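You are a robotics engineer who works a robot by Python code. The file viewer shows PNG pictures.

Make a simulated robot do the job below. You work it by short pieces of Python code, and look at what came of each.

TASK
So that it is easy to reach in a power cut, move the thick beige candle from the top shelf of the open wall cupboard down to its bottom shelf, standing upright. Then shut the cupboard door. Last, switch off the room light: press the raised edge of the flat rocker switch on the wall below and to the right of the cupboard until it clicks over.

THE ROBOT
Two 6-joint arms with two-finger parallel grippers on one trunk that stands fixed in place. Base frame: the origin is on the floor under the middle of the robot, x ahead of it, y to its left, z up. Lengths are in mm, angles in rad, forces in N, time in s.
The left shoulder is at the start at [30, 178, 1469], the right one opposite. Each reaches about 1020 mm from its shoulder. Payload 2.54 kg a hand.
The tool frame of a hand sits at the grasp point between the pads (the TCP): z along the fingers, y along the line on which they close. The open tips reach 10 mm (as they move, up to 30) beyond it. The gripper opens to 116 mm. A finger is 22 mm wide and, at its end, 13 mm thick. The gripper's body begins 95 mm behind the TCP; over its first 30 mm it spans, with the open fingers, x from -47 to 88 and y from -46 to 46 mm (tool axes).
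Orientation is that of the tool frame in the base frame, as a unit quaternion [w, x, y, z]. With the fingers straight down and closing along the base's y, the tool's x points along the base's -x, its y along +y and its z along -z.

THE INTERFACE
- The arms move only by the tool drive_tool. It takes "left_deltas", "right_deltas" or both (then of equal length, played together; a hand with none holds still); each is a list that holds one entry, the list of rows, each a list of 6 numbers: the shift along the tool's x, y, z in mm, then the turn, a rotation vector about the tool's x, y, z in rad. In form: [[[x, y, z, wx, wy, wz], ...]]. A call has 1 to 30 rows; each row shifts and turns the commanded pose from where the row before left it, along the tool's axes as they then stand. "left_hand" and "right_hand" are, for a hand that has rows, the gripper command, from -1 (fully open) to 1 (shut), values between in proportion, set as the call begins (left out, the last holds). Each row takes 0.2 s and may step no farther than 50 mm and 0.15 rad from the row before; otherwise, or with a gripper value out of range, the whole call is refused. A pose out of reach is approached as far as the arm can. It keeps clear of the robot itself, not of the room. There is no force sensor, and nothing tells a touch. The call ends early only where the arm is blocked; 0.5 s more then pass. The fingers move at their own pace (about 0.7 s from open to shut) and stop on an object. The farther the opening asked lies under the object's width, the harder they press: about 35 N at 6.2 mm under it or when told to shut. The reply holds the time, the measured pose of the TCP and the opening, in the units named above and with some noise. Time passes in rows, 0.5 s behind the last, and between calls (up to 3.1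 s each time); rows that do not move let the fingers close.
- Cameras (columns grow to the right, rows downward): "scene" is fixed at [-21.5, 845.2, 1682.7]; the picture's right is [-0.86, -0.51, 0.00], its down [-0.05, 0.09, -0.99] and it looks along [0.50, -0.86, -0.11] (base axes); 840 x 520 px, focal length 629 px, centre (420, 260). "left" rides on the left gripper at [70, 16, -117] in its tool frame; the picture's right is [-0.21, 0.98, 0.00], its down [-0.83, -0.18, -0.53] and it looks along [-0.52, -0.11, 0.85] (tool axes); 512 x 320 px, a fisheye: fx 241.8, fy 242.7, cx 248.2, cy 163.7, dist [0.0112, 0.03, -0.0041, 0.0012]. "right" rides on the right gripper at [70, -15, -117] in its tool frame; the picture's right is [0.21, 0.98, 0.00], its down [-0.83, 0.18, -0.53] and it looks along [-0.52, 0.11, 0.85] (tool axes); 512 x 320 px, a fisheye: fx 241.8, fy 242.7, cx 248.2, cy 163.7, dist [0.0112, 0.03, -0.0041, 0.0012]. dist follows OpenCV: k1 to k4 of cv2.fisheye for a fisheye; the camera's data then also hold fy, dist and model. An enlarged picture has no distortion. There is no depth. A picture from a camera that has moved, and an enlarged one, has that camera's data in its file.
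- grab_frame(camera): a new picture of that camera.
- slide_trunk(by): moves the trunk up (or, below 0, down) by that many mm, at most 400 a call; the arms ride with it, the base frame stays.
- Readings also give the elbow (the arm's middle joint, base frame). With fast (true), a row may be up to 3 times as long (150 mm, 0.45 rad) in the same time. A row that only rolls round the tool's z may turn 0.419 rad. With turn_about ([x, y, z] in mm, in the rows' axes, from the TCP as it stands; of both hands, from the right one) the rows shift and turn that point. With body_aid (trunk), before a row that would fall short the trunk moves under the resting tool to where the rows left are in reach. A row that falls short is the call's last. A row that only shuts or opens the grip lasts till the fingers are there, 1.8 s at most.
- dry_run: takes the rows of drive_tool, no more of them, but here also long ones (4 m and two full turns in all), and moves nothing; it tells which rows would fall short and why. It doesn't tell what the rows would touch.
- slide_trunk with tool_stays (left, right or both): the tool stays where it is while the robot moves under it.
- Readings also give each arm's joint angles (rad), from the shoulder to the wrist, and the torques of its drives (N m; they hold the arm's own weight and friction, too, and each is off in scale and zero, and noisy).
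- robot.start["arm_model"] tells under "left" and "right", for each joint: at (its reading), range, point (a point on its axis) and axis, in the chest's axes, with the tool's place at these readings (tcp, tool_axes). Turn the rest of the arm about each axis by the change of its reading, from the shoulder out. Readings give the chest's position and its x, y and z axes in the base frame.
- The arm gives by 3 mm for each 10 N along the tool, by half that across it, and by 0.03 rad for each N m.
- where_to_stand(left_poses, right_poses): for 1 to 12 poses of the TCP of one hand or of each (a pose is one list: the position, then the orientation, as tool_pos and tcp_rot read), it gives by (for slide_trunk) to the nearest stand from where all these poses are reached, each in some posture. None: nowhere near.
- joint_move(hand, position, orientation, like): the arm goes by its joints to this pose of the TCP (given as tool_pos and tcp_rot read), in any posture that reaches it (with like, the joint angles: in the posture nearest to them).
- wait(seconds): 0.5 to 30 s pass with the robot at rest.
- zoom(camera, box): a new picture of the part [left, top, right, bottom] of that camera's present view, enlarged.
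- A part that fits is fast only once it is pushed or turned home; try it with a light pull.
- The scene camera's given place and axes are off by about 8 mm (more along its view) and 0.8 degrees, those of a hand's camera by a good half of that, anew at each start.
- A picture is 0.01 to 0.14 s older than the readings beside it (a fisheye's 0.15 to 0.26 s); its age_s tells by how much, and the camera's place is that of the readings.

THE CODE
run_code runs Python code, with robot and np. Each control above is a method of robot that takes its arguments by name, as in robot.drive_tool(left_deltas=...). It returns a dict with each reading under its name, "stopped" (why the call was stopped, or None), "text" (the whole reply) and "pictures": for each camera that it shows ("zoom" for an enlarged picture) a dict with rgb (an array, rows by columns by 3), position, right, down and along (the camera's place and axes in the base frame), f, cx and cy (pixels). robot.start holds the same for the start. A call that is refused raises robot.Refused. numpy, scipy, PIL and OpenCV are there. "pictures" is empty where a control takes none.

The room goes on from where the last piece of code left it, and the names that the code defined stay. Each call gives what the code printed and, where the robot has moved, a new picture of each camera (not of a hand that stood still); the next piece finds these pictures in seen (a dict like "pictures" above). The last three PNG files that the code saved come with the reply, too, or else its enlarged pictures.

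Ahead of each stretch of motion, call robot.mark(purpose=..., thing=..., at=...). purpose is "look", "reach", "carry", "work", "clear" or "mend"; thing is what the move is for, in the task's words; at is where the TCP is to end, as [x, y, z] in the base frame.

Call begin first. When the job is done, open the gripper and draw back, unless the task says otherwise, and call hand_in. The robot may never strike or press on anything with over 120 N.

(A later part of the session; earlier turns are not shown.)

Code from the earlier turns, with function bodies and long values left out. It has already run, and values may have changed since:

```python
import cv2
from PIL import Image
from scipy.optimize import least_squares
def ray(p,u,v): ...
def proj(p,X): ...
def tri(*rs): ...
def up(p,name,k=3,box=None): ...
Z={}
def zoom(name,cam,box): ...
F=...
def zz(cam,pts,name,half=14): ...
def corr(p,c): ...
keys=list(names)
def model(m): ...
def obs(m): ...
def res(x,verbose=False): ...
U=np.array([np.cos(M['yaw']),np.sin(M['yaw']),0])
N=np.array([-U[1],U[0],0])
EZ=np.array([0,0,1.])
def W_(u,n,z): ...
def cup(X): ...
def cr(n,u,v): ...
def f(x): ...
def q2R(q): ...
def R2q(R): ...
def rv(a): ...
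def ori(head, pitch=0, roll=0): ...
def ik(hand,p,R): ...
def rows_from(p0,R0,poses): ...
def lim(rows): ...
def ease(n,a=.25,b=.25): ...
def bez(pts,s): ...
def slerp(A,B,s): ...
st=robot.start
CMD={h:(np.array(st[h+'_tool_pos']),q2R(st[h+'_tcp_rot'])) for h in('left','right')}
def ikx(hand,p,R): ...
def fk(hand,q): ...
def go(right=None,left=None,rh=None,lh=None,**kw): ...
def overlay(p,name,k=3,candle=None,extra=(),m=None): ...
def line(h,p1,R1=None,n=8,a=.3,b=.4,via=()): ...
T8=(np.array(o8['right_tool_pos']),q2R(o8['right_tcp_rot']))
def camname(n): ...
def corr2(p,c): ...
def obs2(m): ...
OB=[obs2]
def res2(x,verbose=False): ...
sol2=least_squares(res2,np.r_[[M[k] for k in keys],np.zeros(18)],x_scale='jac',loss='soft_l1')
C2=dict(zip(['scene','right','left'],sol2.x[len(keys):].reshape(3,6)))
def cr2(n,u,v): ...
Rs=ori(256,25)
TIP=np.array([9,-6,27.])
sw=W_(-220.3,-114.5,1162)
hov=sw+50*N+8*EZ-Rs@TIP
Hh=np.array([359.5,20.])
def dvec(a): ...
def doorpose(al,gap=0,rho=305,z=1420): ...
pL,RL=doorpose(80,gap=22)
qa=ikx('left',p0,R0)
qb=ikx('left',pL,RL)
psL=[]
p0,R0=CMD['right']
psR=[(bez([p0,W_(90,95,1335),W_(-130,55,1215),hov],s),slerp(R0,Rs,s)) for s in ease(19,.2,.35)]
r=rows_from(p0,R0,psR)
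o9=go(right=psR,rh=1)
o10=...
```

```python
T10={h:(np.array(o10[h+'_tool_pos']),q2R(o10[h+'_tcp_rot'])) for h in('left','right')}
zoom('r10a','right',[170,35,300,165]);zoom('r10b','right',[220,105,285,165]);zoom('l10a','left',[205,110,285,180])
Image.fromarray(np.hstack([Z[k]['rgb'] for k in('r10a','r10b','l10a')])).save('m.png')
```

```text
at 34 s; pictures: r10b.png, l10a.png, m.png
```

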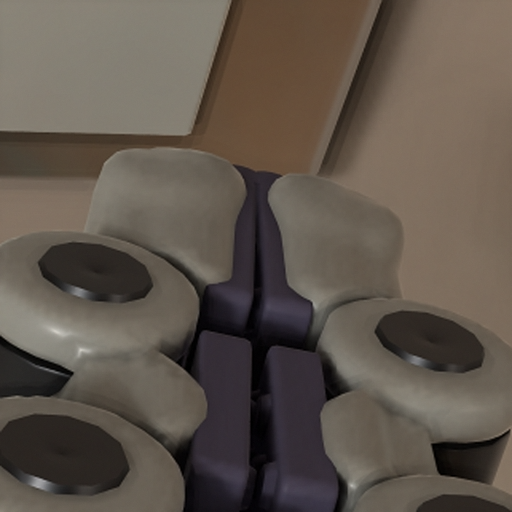

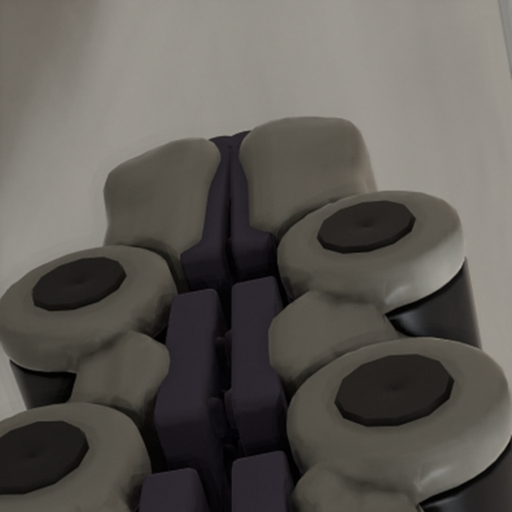

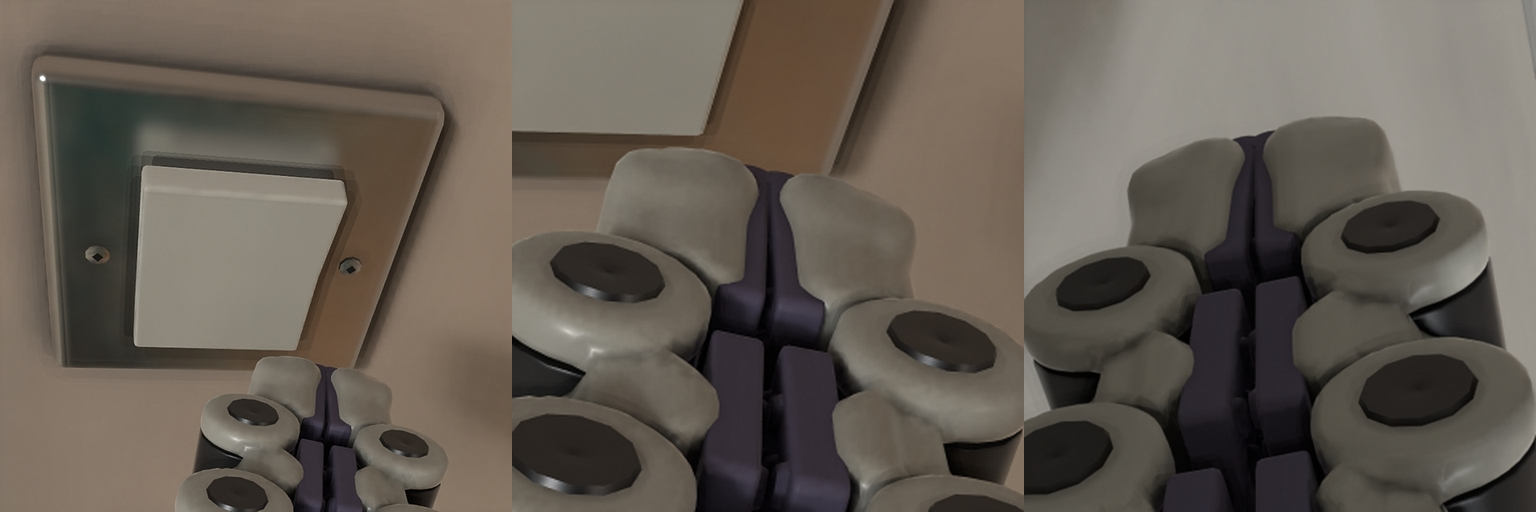

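```python
def toolpt(n,u,v,T,x=10.5,c=None):
    p=Z[n] if c is None else corr2(Z[n],c)
    o,d=ray(p,u,v);o=T[1].T@(o-T[0]);d=T[1].T@d;return (o+d*(x-o[0])/d[0]).round(1)
T0={h:(np.array(st[h+'_tool_pos']),q2R(st[h+'_tcp_rot'])) for h in('left','right')}
for c in(None,C2['right']):
    print('shut pad tip',toolpt('r10b',258,170,T10['right'],c=c),'corners',toolpt('r10b',112,153,T10['right'],c=c),toolpt('r10b',398,218,T10['right'],c=c),
      'open pad tip',toolpt('ra',137,38,T0['right'],c=c),toolpt('rb',164,116,T0['right'],c=c), '99.6',toolpt('r8a',418,84,T8,c=c))
print('left',toolpt('l10a',230,135,T10['left']))
obs3=lambda m:obs2(m)+[(model(m)(m['su']+m['sw'],m['sn'],m['sz']-m['z']),[('r10a',97,255)]),(model(m)(m['su']-m['sw'],m['sn'],m['sz']-m['z']),[('r10a',350,266)])]
OB[0]=obs3
sol3=least_squares(res2,sol2.x,x_scale='jac',loss='soft_l1')
M2=dict(zip(keys,sol3.x));C2=dict(zip(['scene','right','left'],sol3.x[len(keys):].reshape(3,6)));res2(sol3.x,True);P2=model(M2)
print({k:v.round(4) for k,v in C2.items()})
print('corners',cup(P2(0,0,0)),cup(P2(M2['W'],0,0)),'door',cup([M2['dx'],M2['dy'],M2['dz1']]),cup([M2['hx'],M2['hy'],M2['dz0']]))
for k,e in dict(rockTR=[('r8c',390,231),('r10a',347,202)],rockTL=[('r8c',304,207),('r10a',140,189)],rockBR=[('r8c',299,277),('r10a',296,350)],rockBL=[('r8c',222,255),('r10a',134,346)]).items():
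    X,e=tri(*[cr2(*a) for a in F[k]+e]);print(k,X,cup(X),e)
print('shut pad tip',toolpt('r10b',258,170,T10['right'],c=C2['right']))
al=76+(175-76)*ease(26,.18,.35)
psD=[doorpose(max(a,80),gap=max(0,80-a)*22/4) for a in al]
r=rows_from(*CMD['left'],psD);print(lim(r),robot.dry_run(left_deltas=[r.tolist()])['text']);print(al.round(1))
```

```text
shut pad tip [10.5  0.8 30.4] corners [ 10.5 -11.9  27.6] [10.5 12.9 26.3] open pad tip [ 10.5 -62.3  15.6] [10.5 64.1 13. ] 99.6 [ 10.5 -53.   23.5]
shut pad tip [10.5  1.6 28. ] corners [ 10.5 -10.6  25. ] [10.5 13.5 24.2] open pad tip [ 10.5 -58.9  12.6] [10.5 63.5 12.4] 99.6 [ 10.5 -50.1  20.4]
left [10.5 -2.  20.9]
R3 303 216 [ 1.4 -0.2]
la 181 107 [0.4 2.9]
sb 769 106 [ 1.7 -0.1]
sa 709 166 [-0.1 -1.7]
sb 254 409 [0. 5.]
G0 624 440 [-1.3 -1. ]
r1a 39 8 [-2.9 -1.1]
r6c 203 221 [ 1.9 -0.4]
r1b 42 319 [-4.4 -0.1]
r6c 253 232 [1.8 0.3]
r6b 371 248 [3.4 0.3]
r5sw 152 126 [-1.9 -0.7]
r5sw 109 113 [-1.4 -0.1]
r8c 236 80 [2.  0.9]
r8c 237 216 [2.3 0.7]
r5sw 166 231 [-2.3 -2.4]
{'scene': array([  4.0177,  -4.0492, -14.8588,   0.0081,  -0.0063,   0.0175]), 'right': array([ 0.7267,  0.7325,  3.4753,  0.0002,  0.0016, -0.0085]), 'left': array([-0.7079, -2.6264,  7.8912,  0.0003,  0.003 ,  0.0048])}
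corners [   0.1   -0.5 1301.2] [ 357.2    1.7 1301.2] door [ 403.9  373.5 1758.3] [ 342.9   25.2 1303.7]
rockTR [ 381.3 -484.8 1169.5] [-242.4 -114.1 1169.5] [0.8, 0.9, 0.5, 0.7, 0.6]
rockTL [ 412.1 -453.6 1169.7] [-198.6 -113.6 1169.7] [0.5, 1.1, 0.2, 0.9, 0.6]
rockBR [ 385.5 -488.4 1114.8] [-242.  -119.6 1114.8] [0.8, 0.4, 0.8, 0.9, 0.7]
rockBL [ 416.2 -457.6 1115. ] [-198.5 -119.3 1115. ] [0.7, 0.2, 0.3, 0.7, 0.1]
shut pad tip [10.5  1.4 27.6]
(26, np.float64(25.3), np.float64(0.014)) every row is in reach
[ 76.8  79.1  82.6  86.9  91.6  96.3 101.  105.7 110.5 115.2 119.9 124.6 129.3 134.  138.7 143.4 148.1 152.8 157.4 161.6 165.4 168.7 171.4 173.4 174.6 175. ]
at 34 s; pictures: scene
```

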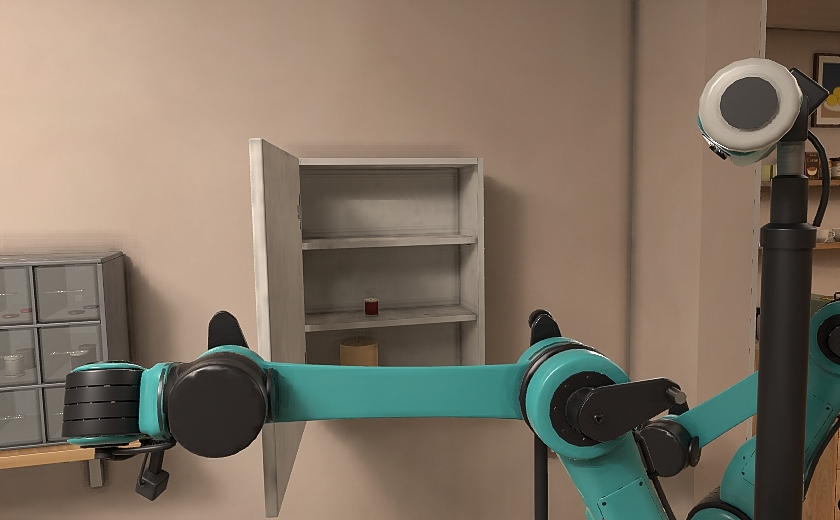

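```python
al=76+(180.2-76)*ease(30,.16,.42)
psD=[doorpose(max(a,80),gap=max(0,80-a)*22/4) for a in al]
print(al.round(1),lim(rows_from(*CMD['left'],psD)))
robot.mark(purpose='work',thing='cupboard door',at=psD[-1][0].tolist())
o11=go(left=psD)
zoom('s11','scene',[270,140,510,430])
```

```text
[ 76.7  78.8  82.   86.   90.4  94.8  99.2 103.6 108.  112.4 116.8 121.2 125.6 130.  134.4 138.7 143.1 147.5 151.9 156.1 160.2 164.1 167.6 170.8 173.6 175.9 177.8 179.1
 179.9 180.2] (30, np.float64(23.6), np.float64(0.013))
t: 40.2
left_tool_pos: [476.2, -160.6, 1426.3]
left_tcp_rot: [0.512, 0.367, 0.734, -0.255]
left_width: 0.0
left_joint angles: [-0.464, -0.229, 0.0, 1.59, 0.881, 0.574, -0.967]
left_joint torques: [-0.51, -5.62, 0.05, -14.35, 1.14, -2.44, 0.18]
left_elbow: [-41.3, 211.6, 1518.3]
right_tool_pos: [339.6, -413.5, 1176.4]
right_tcp_rot: [0.267, 0.732, -0.419, 0.467]
right_width: 0.0
right_joint angles: [0.223, -0.412, 0.0, 2.299, -0.998, 0.897, -1.951]
right_joint torques: [-0.37, -2.27, -0.88, -11.21, -1.17, -0.7, -0.26]
right_elbow: [-107.4, -146.9, 1497.5]
left joints allow a turn about the tool's z of: [1.92, -3.84]
trunk travel left (down, up): [-221.0, 319.0]
chest position: [-0.9, 0.5, 1172.6]
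chest axes: [[1.0, 0.0001, 0.0003], [-0.0001, 1.0, -0.0006], [-0.0003, 0.0006, 1.0]]
stopped None
left cup [  53.1   49.6 1426.3] cmd [  56.7   44.3 1425.8] rot err [-0.004  0.004  0.   ]
at 40 s; pictures: scene, left, s11.png
```

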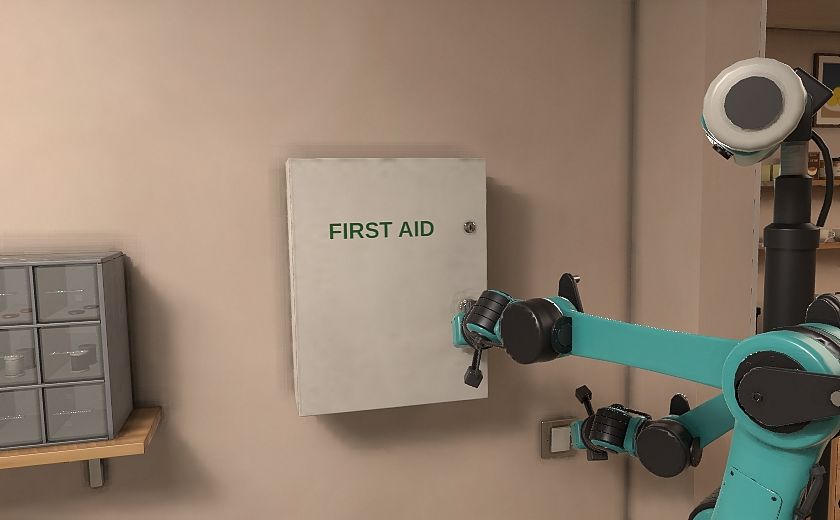

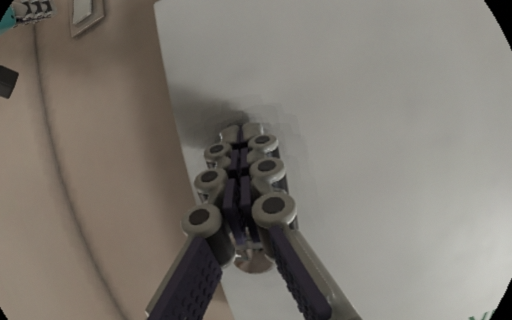

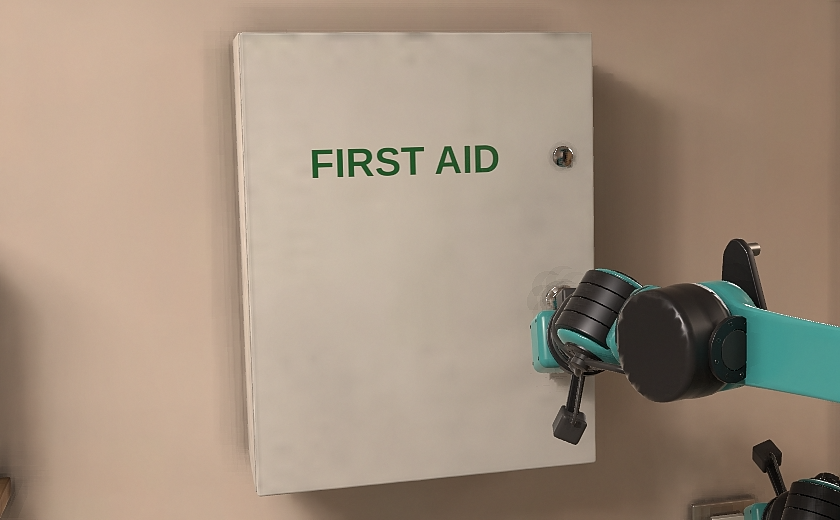

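```python
zoom('s11a','scene',[455,145,515,185]);zoom('s11b','scene',[460,375,520,415]);zoom('l11','left',[120,0,200,60]);zoom('s11c','scene',[270,145,330,185])
ims=[]
for n in('s11a','s11b','s11c'):
    p=corr2(Z[n],C2['scene']);im=Z[n]['rgb'].copy()
    for u in(0,M2['W']):
        for z in(0,M2['H']):
            for nn,c in((0,(255,0,0)),(17,(0,255,0)),(27,(0,0,255))):
                q=proj(p,P2(u,nn,z));cv2.circle(im,tuple(q.round().astype(int).tolist()),3,c,-1)
    ims.append(im)
l=np.zeros((520,840,3),np.uint8);l[:512,:512]=Z['l11']['rgb']
Image.fromarray(np.vstack([np.hstack([ims[2],ims[0]]),np.hstack([l,ims[1]])])).save('m.png')
```

```text
at 40 s; pictures: l11.png, s11c.png, m.png
```

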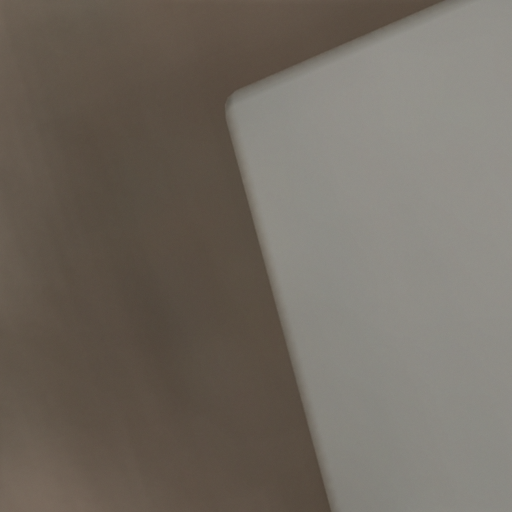

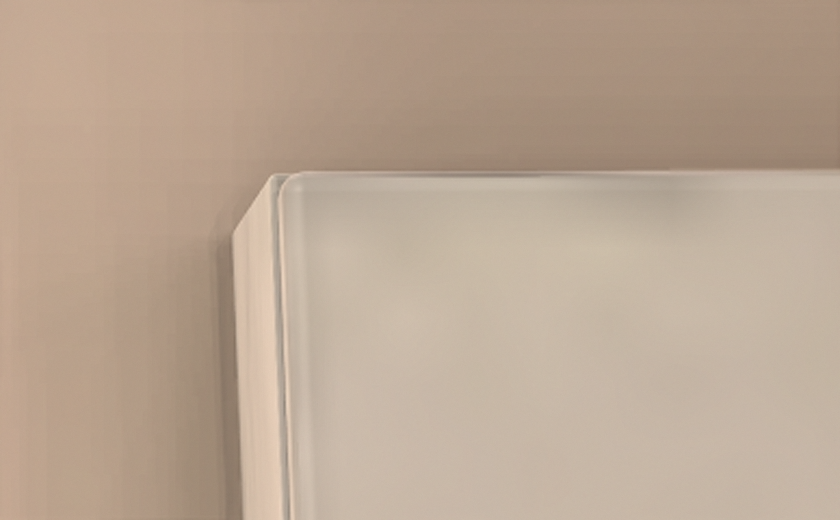

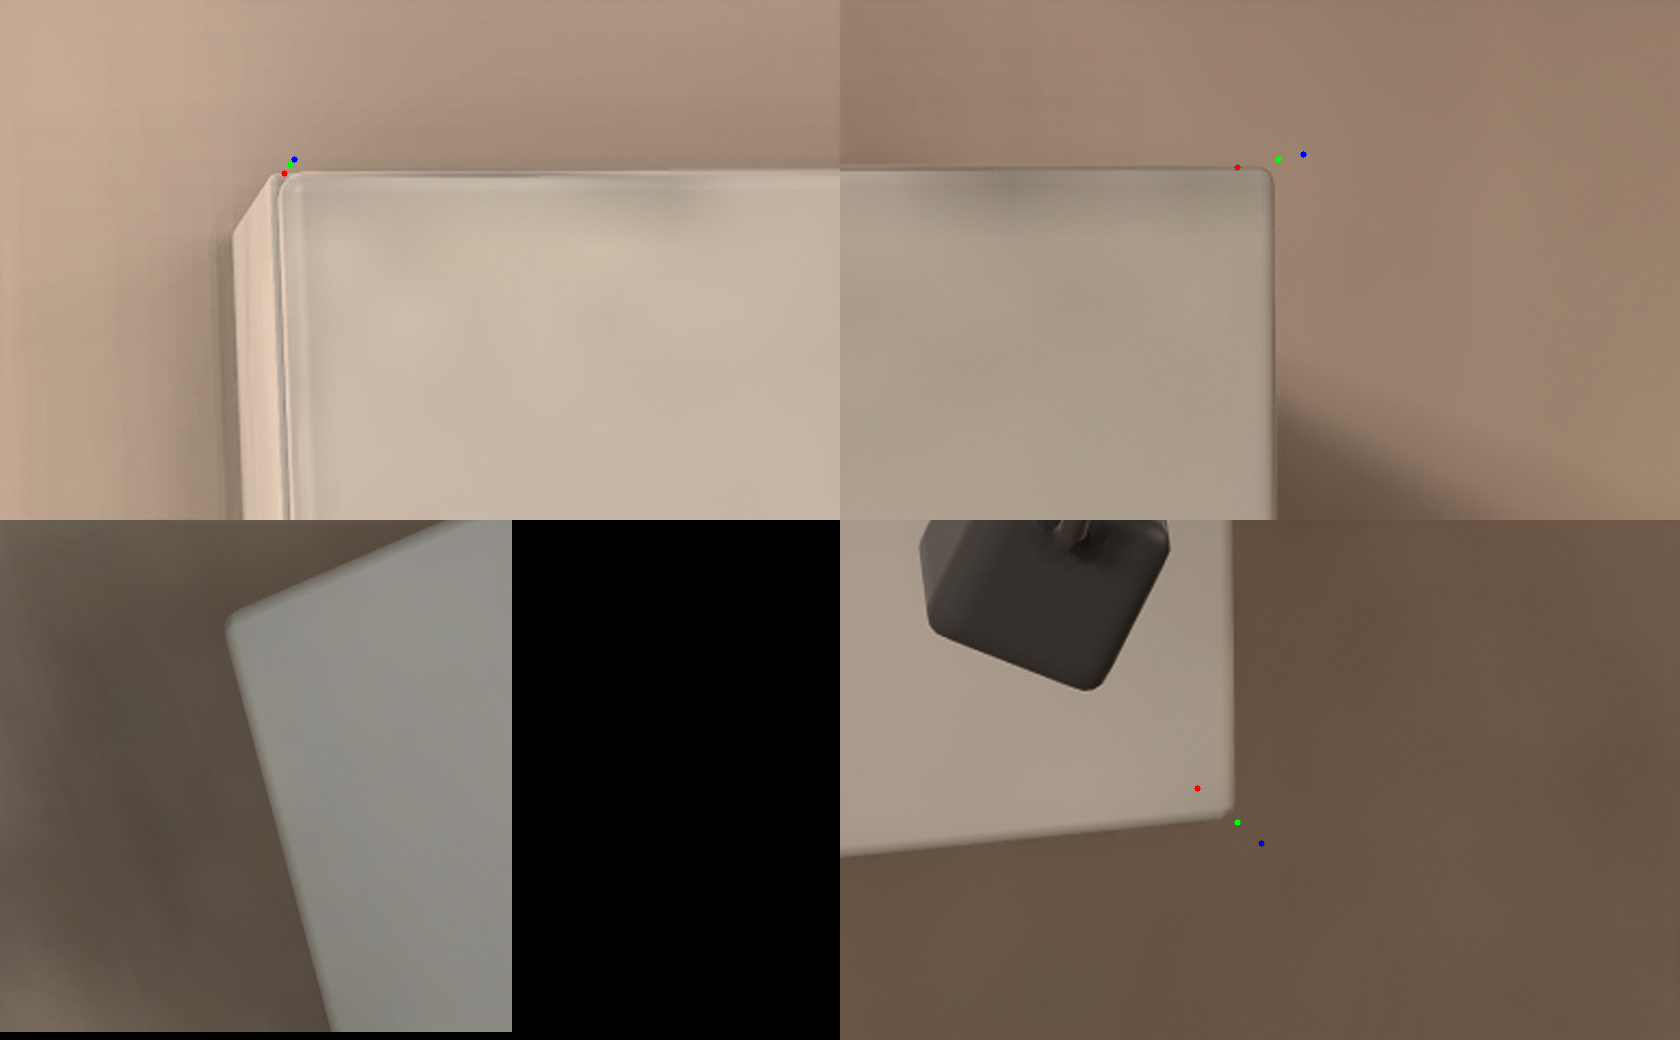

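```python
p,R=CMD['left'];pe=W_(105,175,1450)
ps=line('left',pe,n=8,a=.12,b=.45,via=[p+70*N+10*EZ])
r=rows_from(p,R,ps);print(r[:,:3].round(1),robot.dry_run(left_deltas=[r.tolist()])['text'])
robot.mark(purpose='clear',thing='cupboard door',at=pe.tolist())
o12=go(left=ps,lh=-1)
zoom('s12a','scene',[455,145,515,185]);zoom('s12b','scene',[460,375,520,415])
Image.fromarray(np.vstack([np.hstack([Z['s11a']['rgb'],Z['s12a']['rgb']]),np.hstack([Z['s11b']['rgb'],Z['s12b']['rgb']])])).save('m.png')
```

```text
[[  3.2  -1.6 -15.5]
 [  4.2  -0.1 -21.2]
 [  3.9   2.3 -21.2]
 [  3.7   4.6 -21.2]
 [  3.5   7.  -21.1]
 [  2.9   8.2 -18.7]
 [  1.9   6.7 -12.8]
 [  0.6   2.6  -4.5]] every row is in reach
t: 43.1
left_tool_pos: [422.1, -35.1, 1451.1]
left_tcp_rot: [0.51, 0.368, 0.734, -0.256]
left_width: 116.1
left_joint angles: [-0.115, -0.49, 0.0, 1.41, 1.1, 0.871, -1.253]
left_joint torques: [0.25, -2.85, 0.35, -12.64, 1.31, -0.47, 0.06]
left_elbow: [-138.8, 197.9, 1483.7]
right_tool_pos: [340.4, -415.3, 1173.8]
right_tcp_rot: [0.266, 0.732, -0.419, 0.466]
right_width: 0.0
right_joint angles: [0.223, -0.412, 0.0, 2.299, -0.998, 0.897, -1.951]
right_joint torques: [-0.39, -2.72, -0.86, -11.15, -1.18, -0.69, -0.24]
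right_elbow: [-107.4, -146.9, 1497.5]
left joints allow a turn about the tool's z of: [1.745, -4.189]
trunk travel left (down, up): [-221.0, 319.0]
chest position: [1.4, -1.0, 1171.4]
chest axes: [[1.0, 0.0, -0.0008], [0.0, 1.0, 0.0003], [0.0008, -0.0003, 1.0]]
stopped None
left cup [ 102.9  176.8 1451.1] cmd [ 105.  175. 1450.] rot err [ 0.     0.007 -0.   ]
at 43 s; pictures: scene, left, s12a.png, s12b.png, m.png
```

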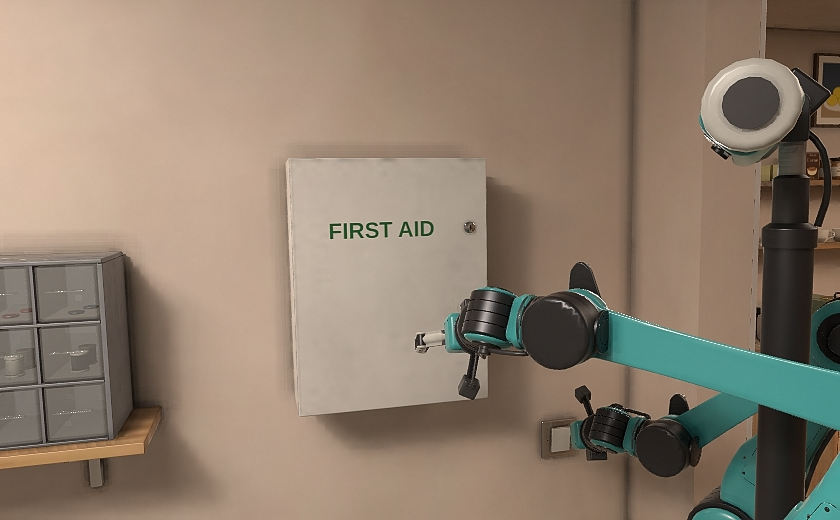

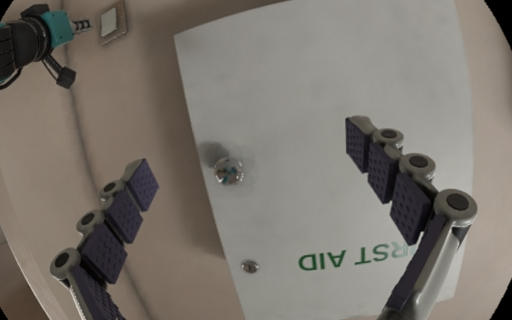

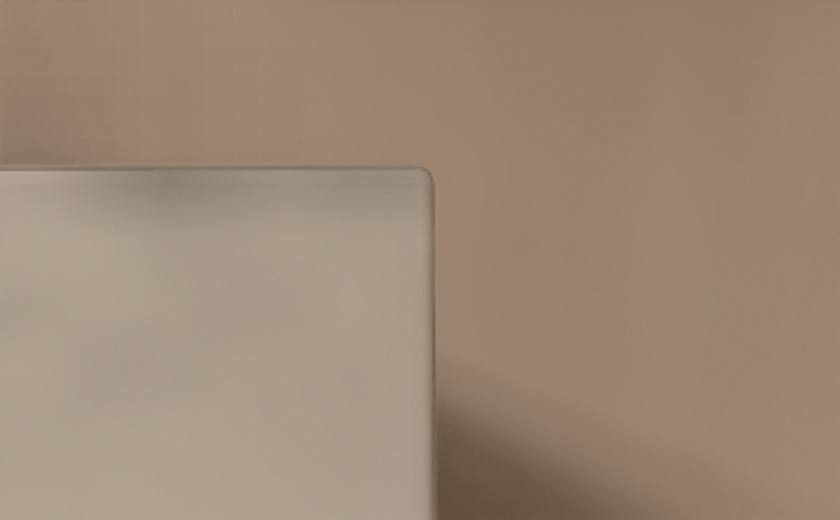

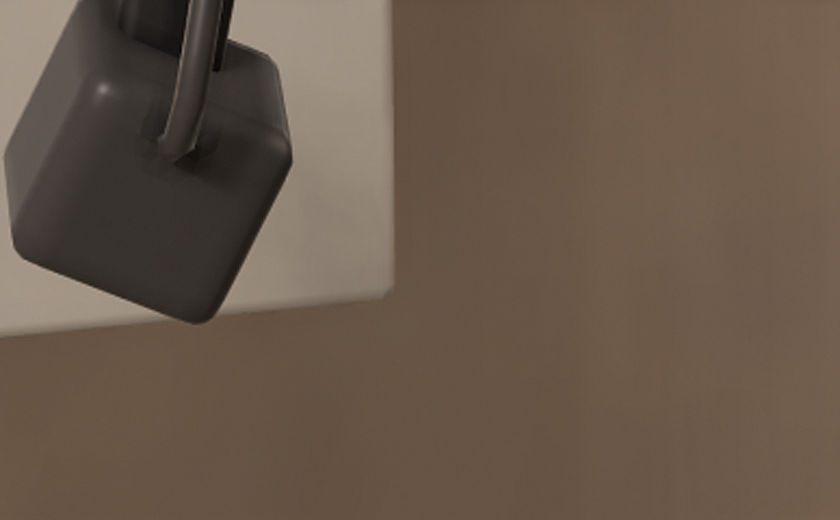

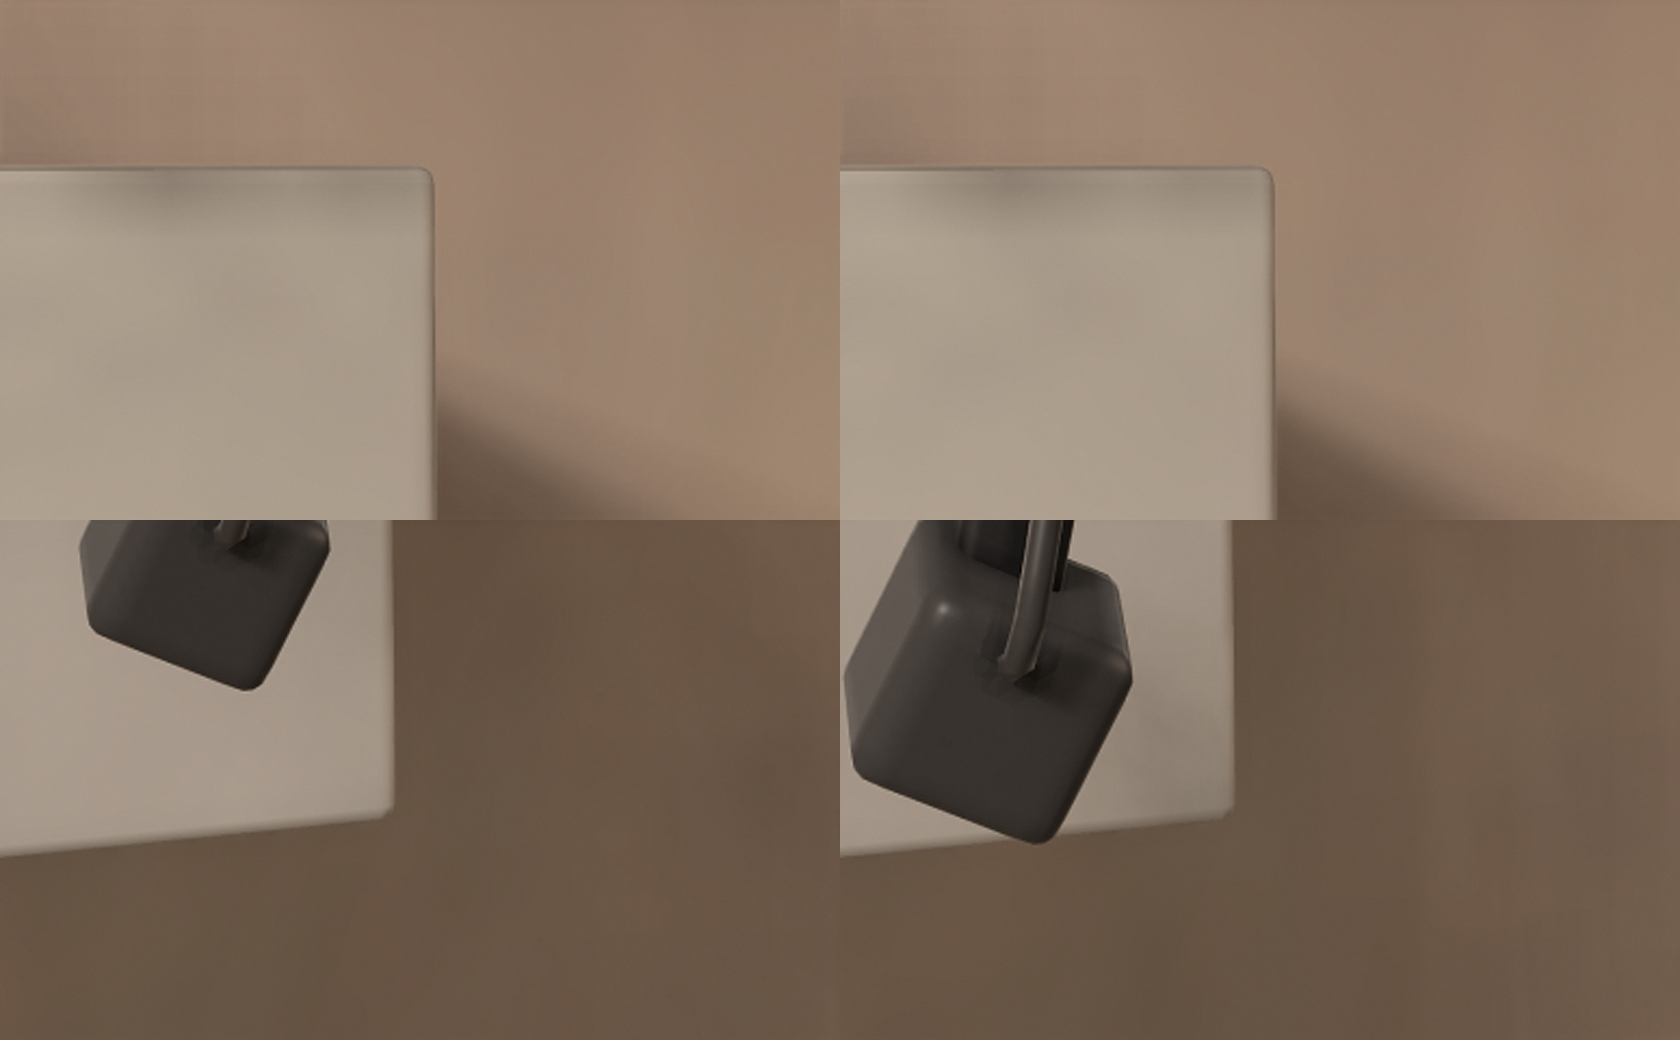

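```python
TIP=np.array([9.5,-8,28.]);off=-2.3*U+0.3*N+1.8*EZ
pf=W_(-216,-122,1161.5)-Rs@TIP-off
print(cup(CMD['right'][0]),cup(pf))
p=CMD['right'][0];pm=pf+12*N
ps=[(bez([p,pf+28*N,pm],s),Rs) for s in(.12,.36,.62,.84,1)]+[(pf+d*N,Rs) for d in(8,5,2.5,.8,0)]
r=rows_from(*CMD['right'],ps);print(np.linalg.norm(r[:,:3],axis=1).round(1))
robot.mark(purpose='work',thing='rocker switch',at=pf.tolist())
o13=go(right=ps)
zoom('s13','scene',[520,400,600,480]);zoom('r13','right',[170,65,320,185]);
```

```text
[-219.3  -35.6 1173.3] [-214.4  -91.8 1162.9]
[ 7.1 12.8 12.   8.6  5.4  4.   3.   2.5  1.7  0.8]
t: 45.3
left_tool_pos: [421.7, -34.5, 1449.1]
left_tcp_rot: [0.51, 0.368, 0.734, -0.256]
left_width: 116.1
left_joint angles: [-0.113, -0.49, 0.0, 1.412, 1.101, 0.871, -1.253]
left_joint torques: [-0.23, -3.15, 0.21, -12.73, 1.22, -0.55, 0.15]
left_elbow: [-138.8, 197.9, 1483.7]
right_tool_pos: [382.9, -448.5, 1164.1]
right_tcp_rot: [0.266, 0.732, -0.419, 0.466]
right_width: 0.0
right_joint angles: [0.321, -0.155, 0.0, 2.457, -0.951, 0.817, -2.023]
right_joint torques: [0.03, -4.07, -0.85, -11.05, -1.2, -1.36, -0.26]
right_elbow: [-25.1, -161.3, 1521.4]
right joints allow a turn about the tool's z of: [4.887, -0.873]
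trunk travel left (down, up): [-221.0, 319.0]
chest position: [1.2, -0.0, 1172.7]
chest axes: [[1.0, 0.0, -0.0004], [0.0, 1.0, -0.0003], [0.0004, 0.0003, 1.0]]
stopped None
right cup [-215.7  -89.4 1164.1] cmd [-214.4  -91.8 1162.9] rot err [-0.003 -0.001  0.003]
at 45 s; pictures: scene, right, s13.png, r13.png
```

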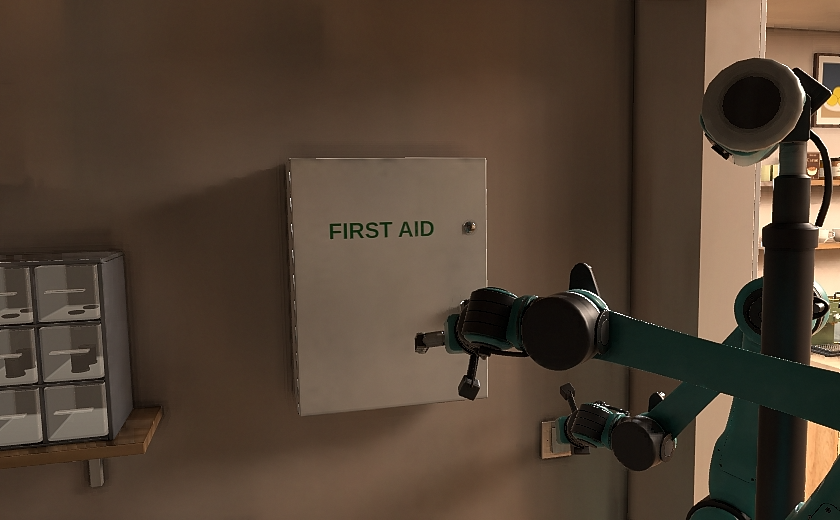

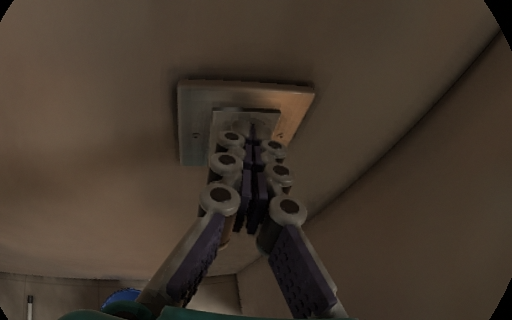

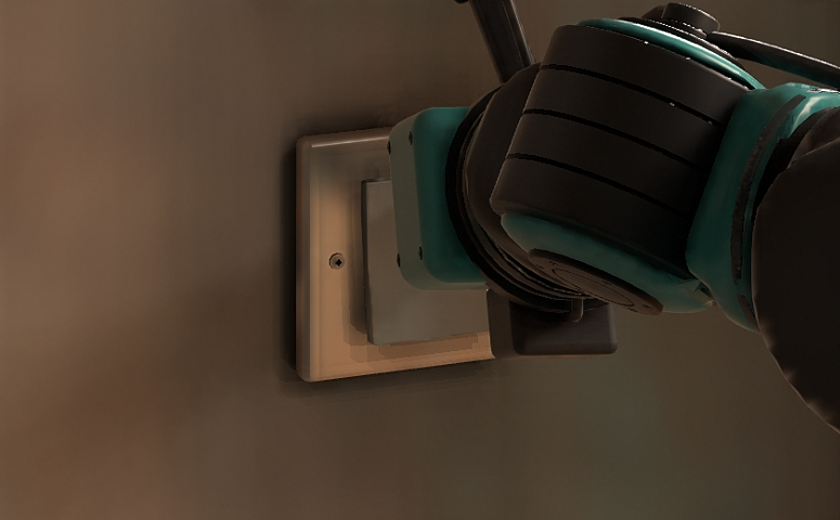

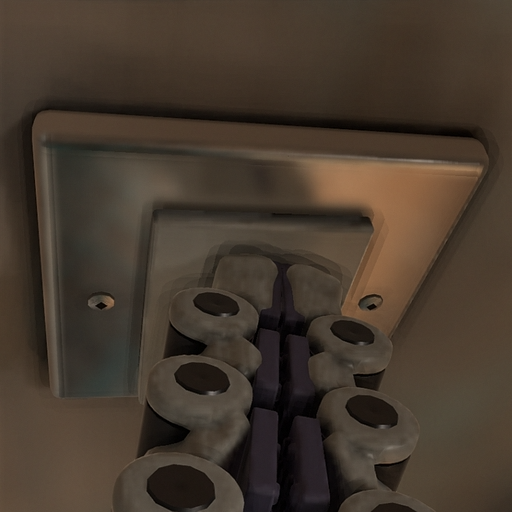

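```python
p,R=CMD['right'];pe=W_(-180,15,1200)
ps=line('right',pe,n=6,a=.1,b=.45,via=[p+60*N+14*EZ+5*U])
r=rows_from(p,R,ps);print(r[:,:3].round(1),ikx('right',pe,R).round(2));d=robot.dry_run(right_deltas=[r.tolist()])['text'];print(d)
if 'every row' in d:
    robot.mark(purpose='clear',thing='rocker switch',at=pe.tolist())
    o14=go(right=ps,rh=-1)
    zoom('s14','scene',[520,400,600,480]);zoom('s14a','scene',[455,145,515,185]);zoom('r14','right',[150,20,320,130])
```

```text
[[ -4.4   2.7 -23. ]
 [ -3.7   0.7 -23.6]
 [ -2.8  -1.4 -23.4]
 [ -1.9  -3.5 -23. ]
 [ -0.9  -4.1 -17.6]
 [ -0.2  -1.9  -6.6]] [ 0.1  -0.55  2.12 -1.1   1.18 -1.76]
every row is in reach
t: 47.3
left_tool_pos: [422.6, -36.0, 1449.6]
left_tcp_rot: [0.51, 0.368, 0.734, -0.256]
left_width: 116.1
left_joint angles: [-0.113, -0.49, 0.0, 1.412, 1.101, 0.871, -1.253]
left_joint torques: [-0.15, -3.39, 0.42, -12.86, 1.21, -0.61, 0.13]
left_elbow: [-138.8, 197.9, 1483.7]
right_tool_pos: [332.7, -351.2, 1200.6]
right_tcp_rot: [0.267, 0.733, -0.418, 0.466]
right_width: 115.8
right_joint angles: [-0.101, -0.574, 0.0, 2.098, -1.098, 1.182, -1.763]
right_joint torques: [-0.9, -0.23, -0.84, -11.81, -1.53, -0.29, -0.2]
right_elbow: [-160.8, -199.3, 1470.4]
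right joints allow a turn about the tool's z of: [4.712, -1.222]
trunk travel left (down, up): [-221.0, 319.0]
chest position: [1.1, -1.2, 1171.5]
chest axes: [[1.0, 0.0, -0.0007], [0.0, 1.0, 0.0002], [0.0007, -0.0002, 1.0]]
stopped None
right cup [-183.    15.  1200.6] cmd [-180.   15. 1200.] rot err [-0.003 -0.001 -0.001]
at 47 s; pictures: scene, right, s14.png, s14a.png, r14.png
```

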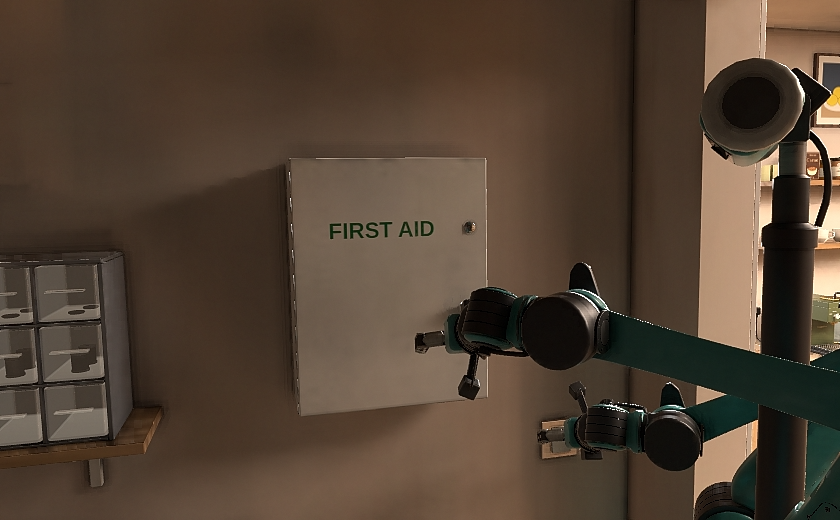

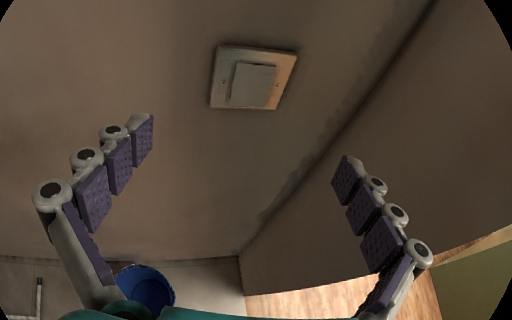

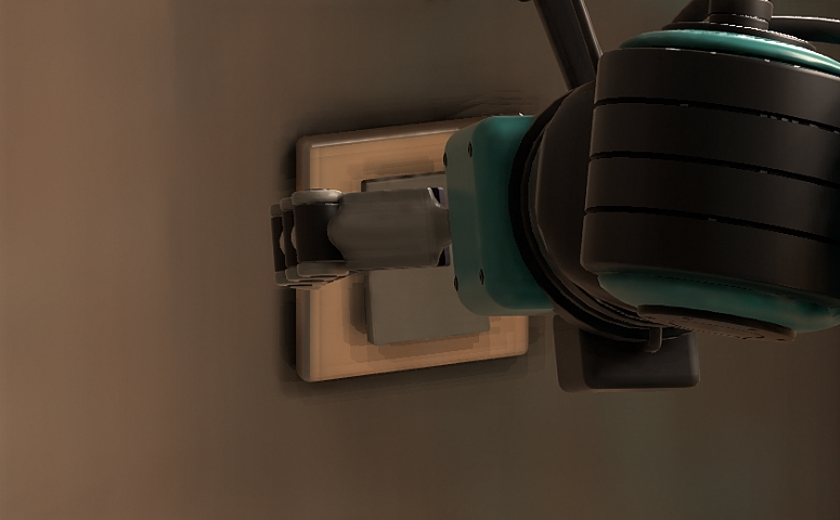

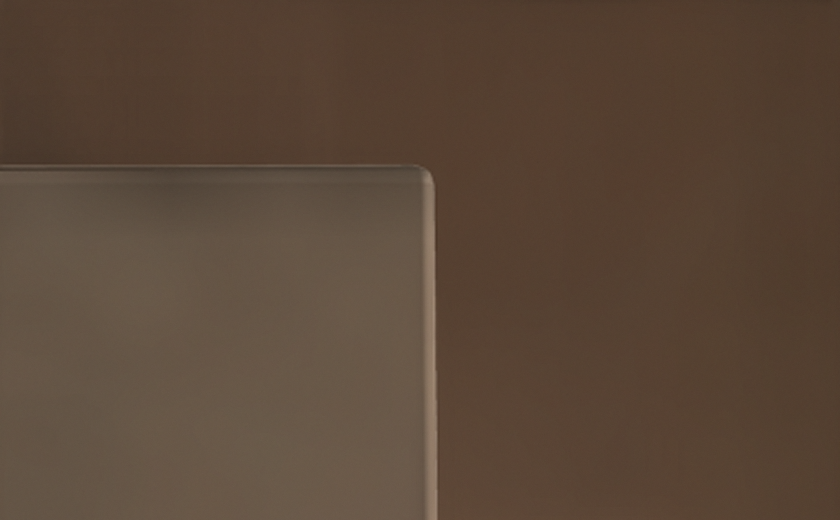

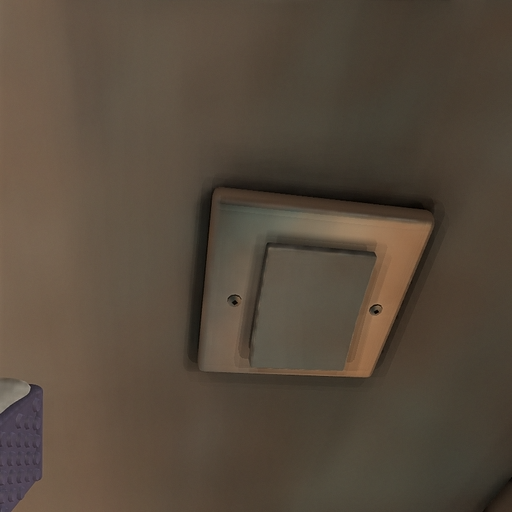

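Request:
hand_in()

```text
Handed in.
```

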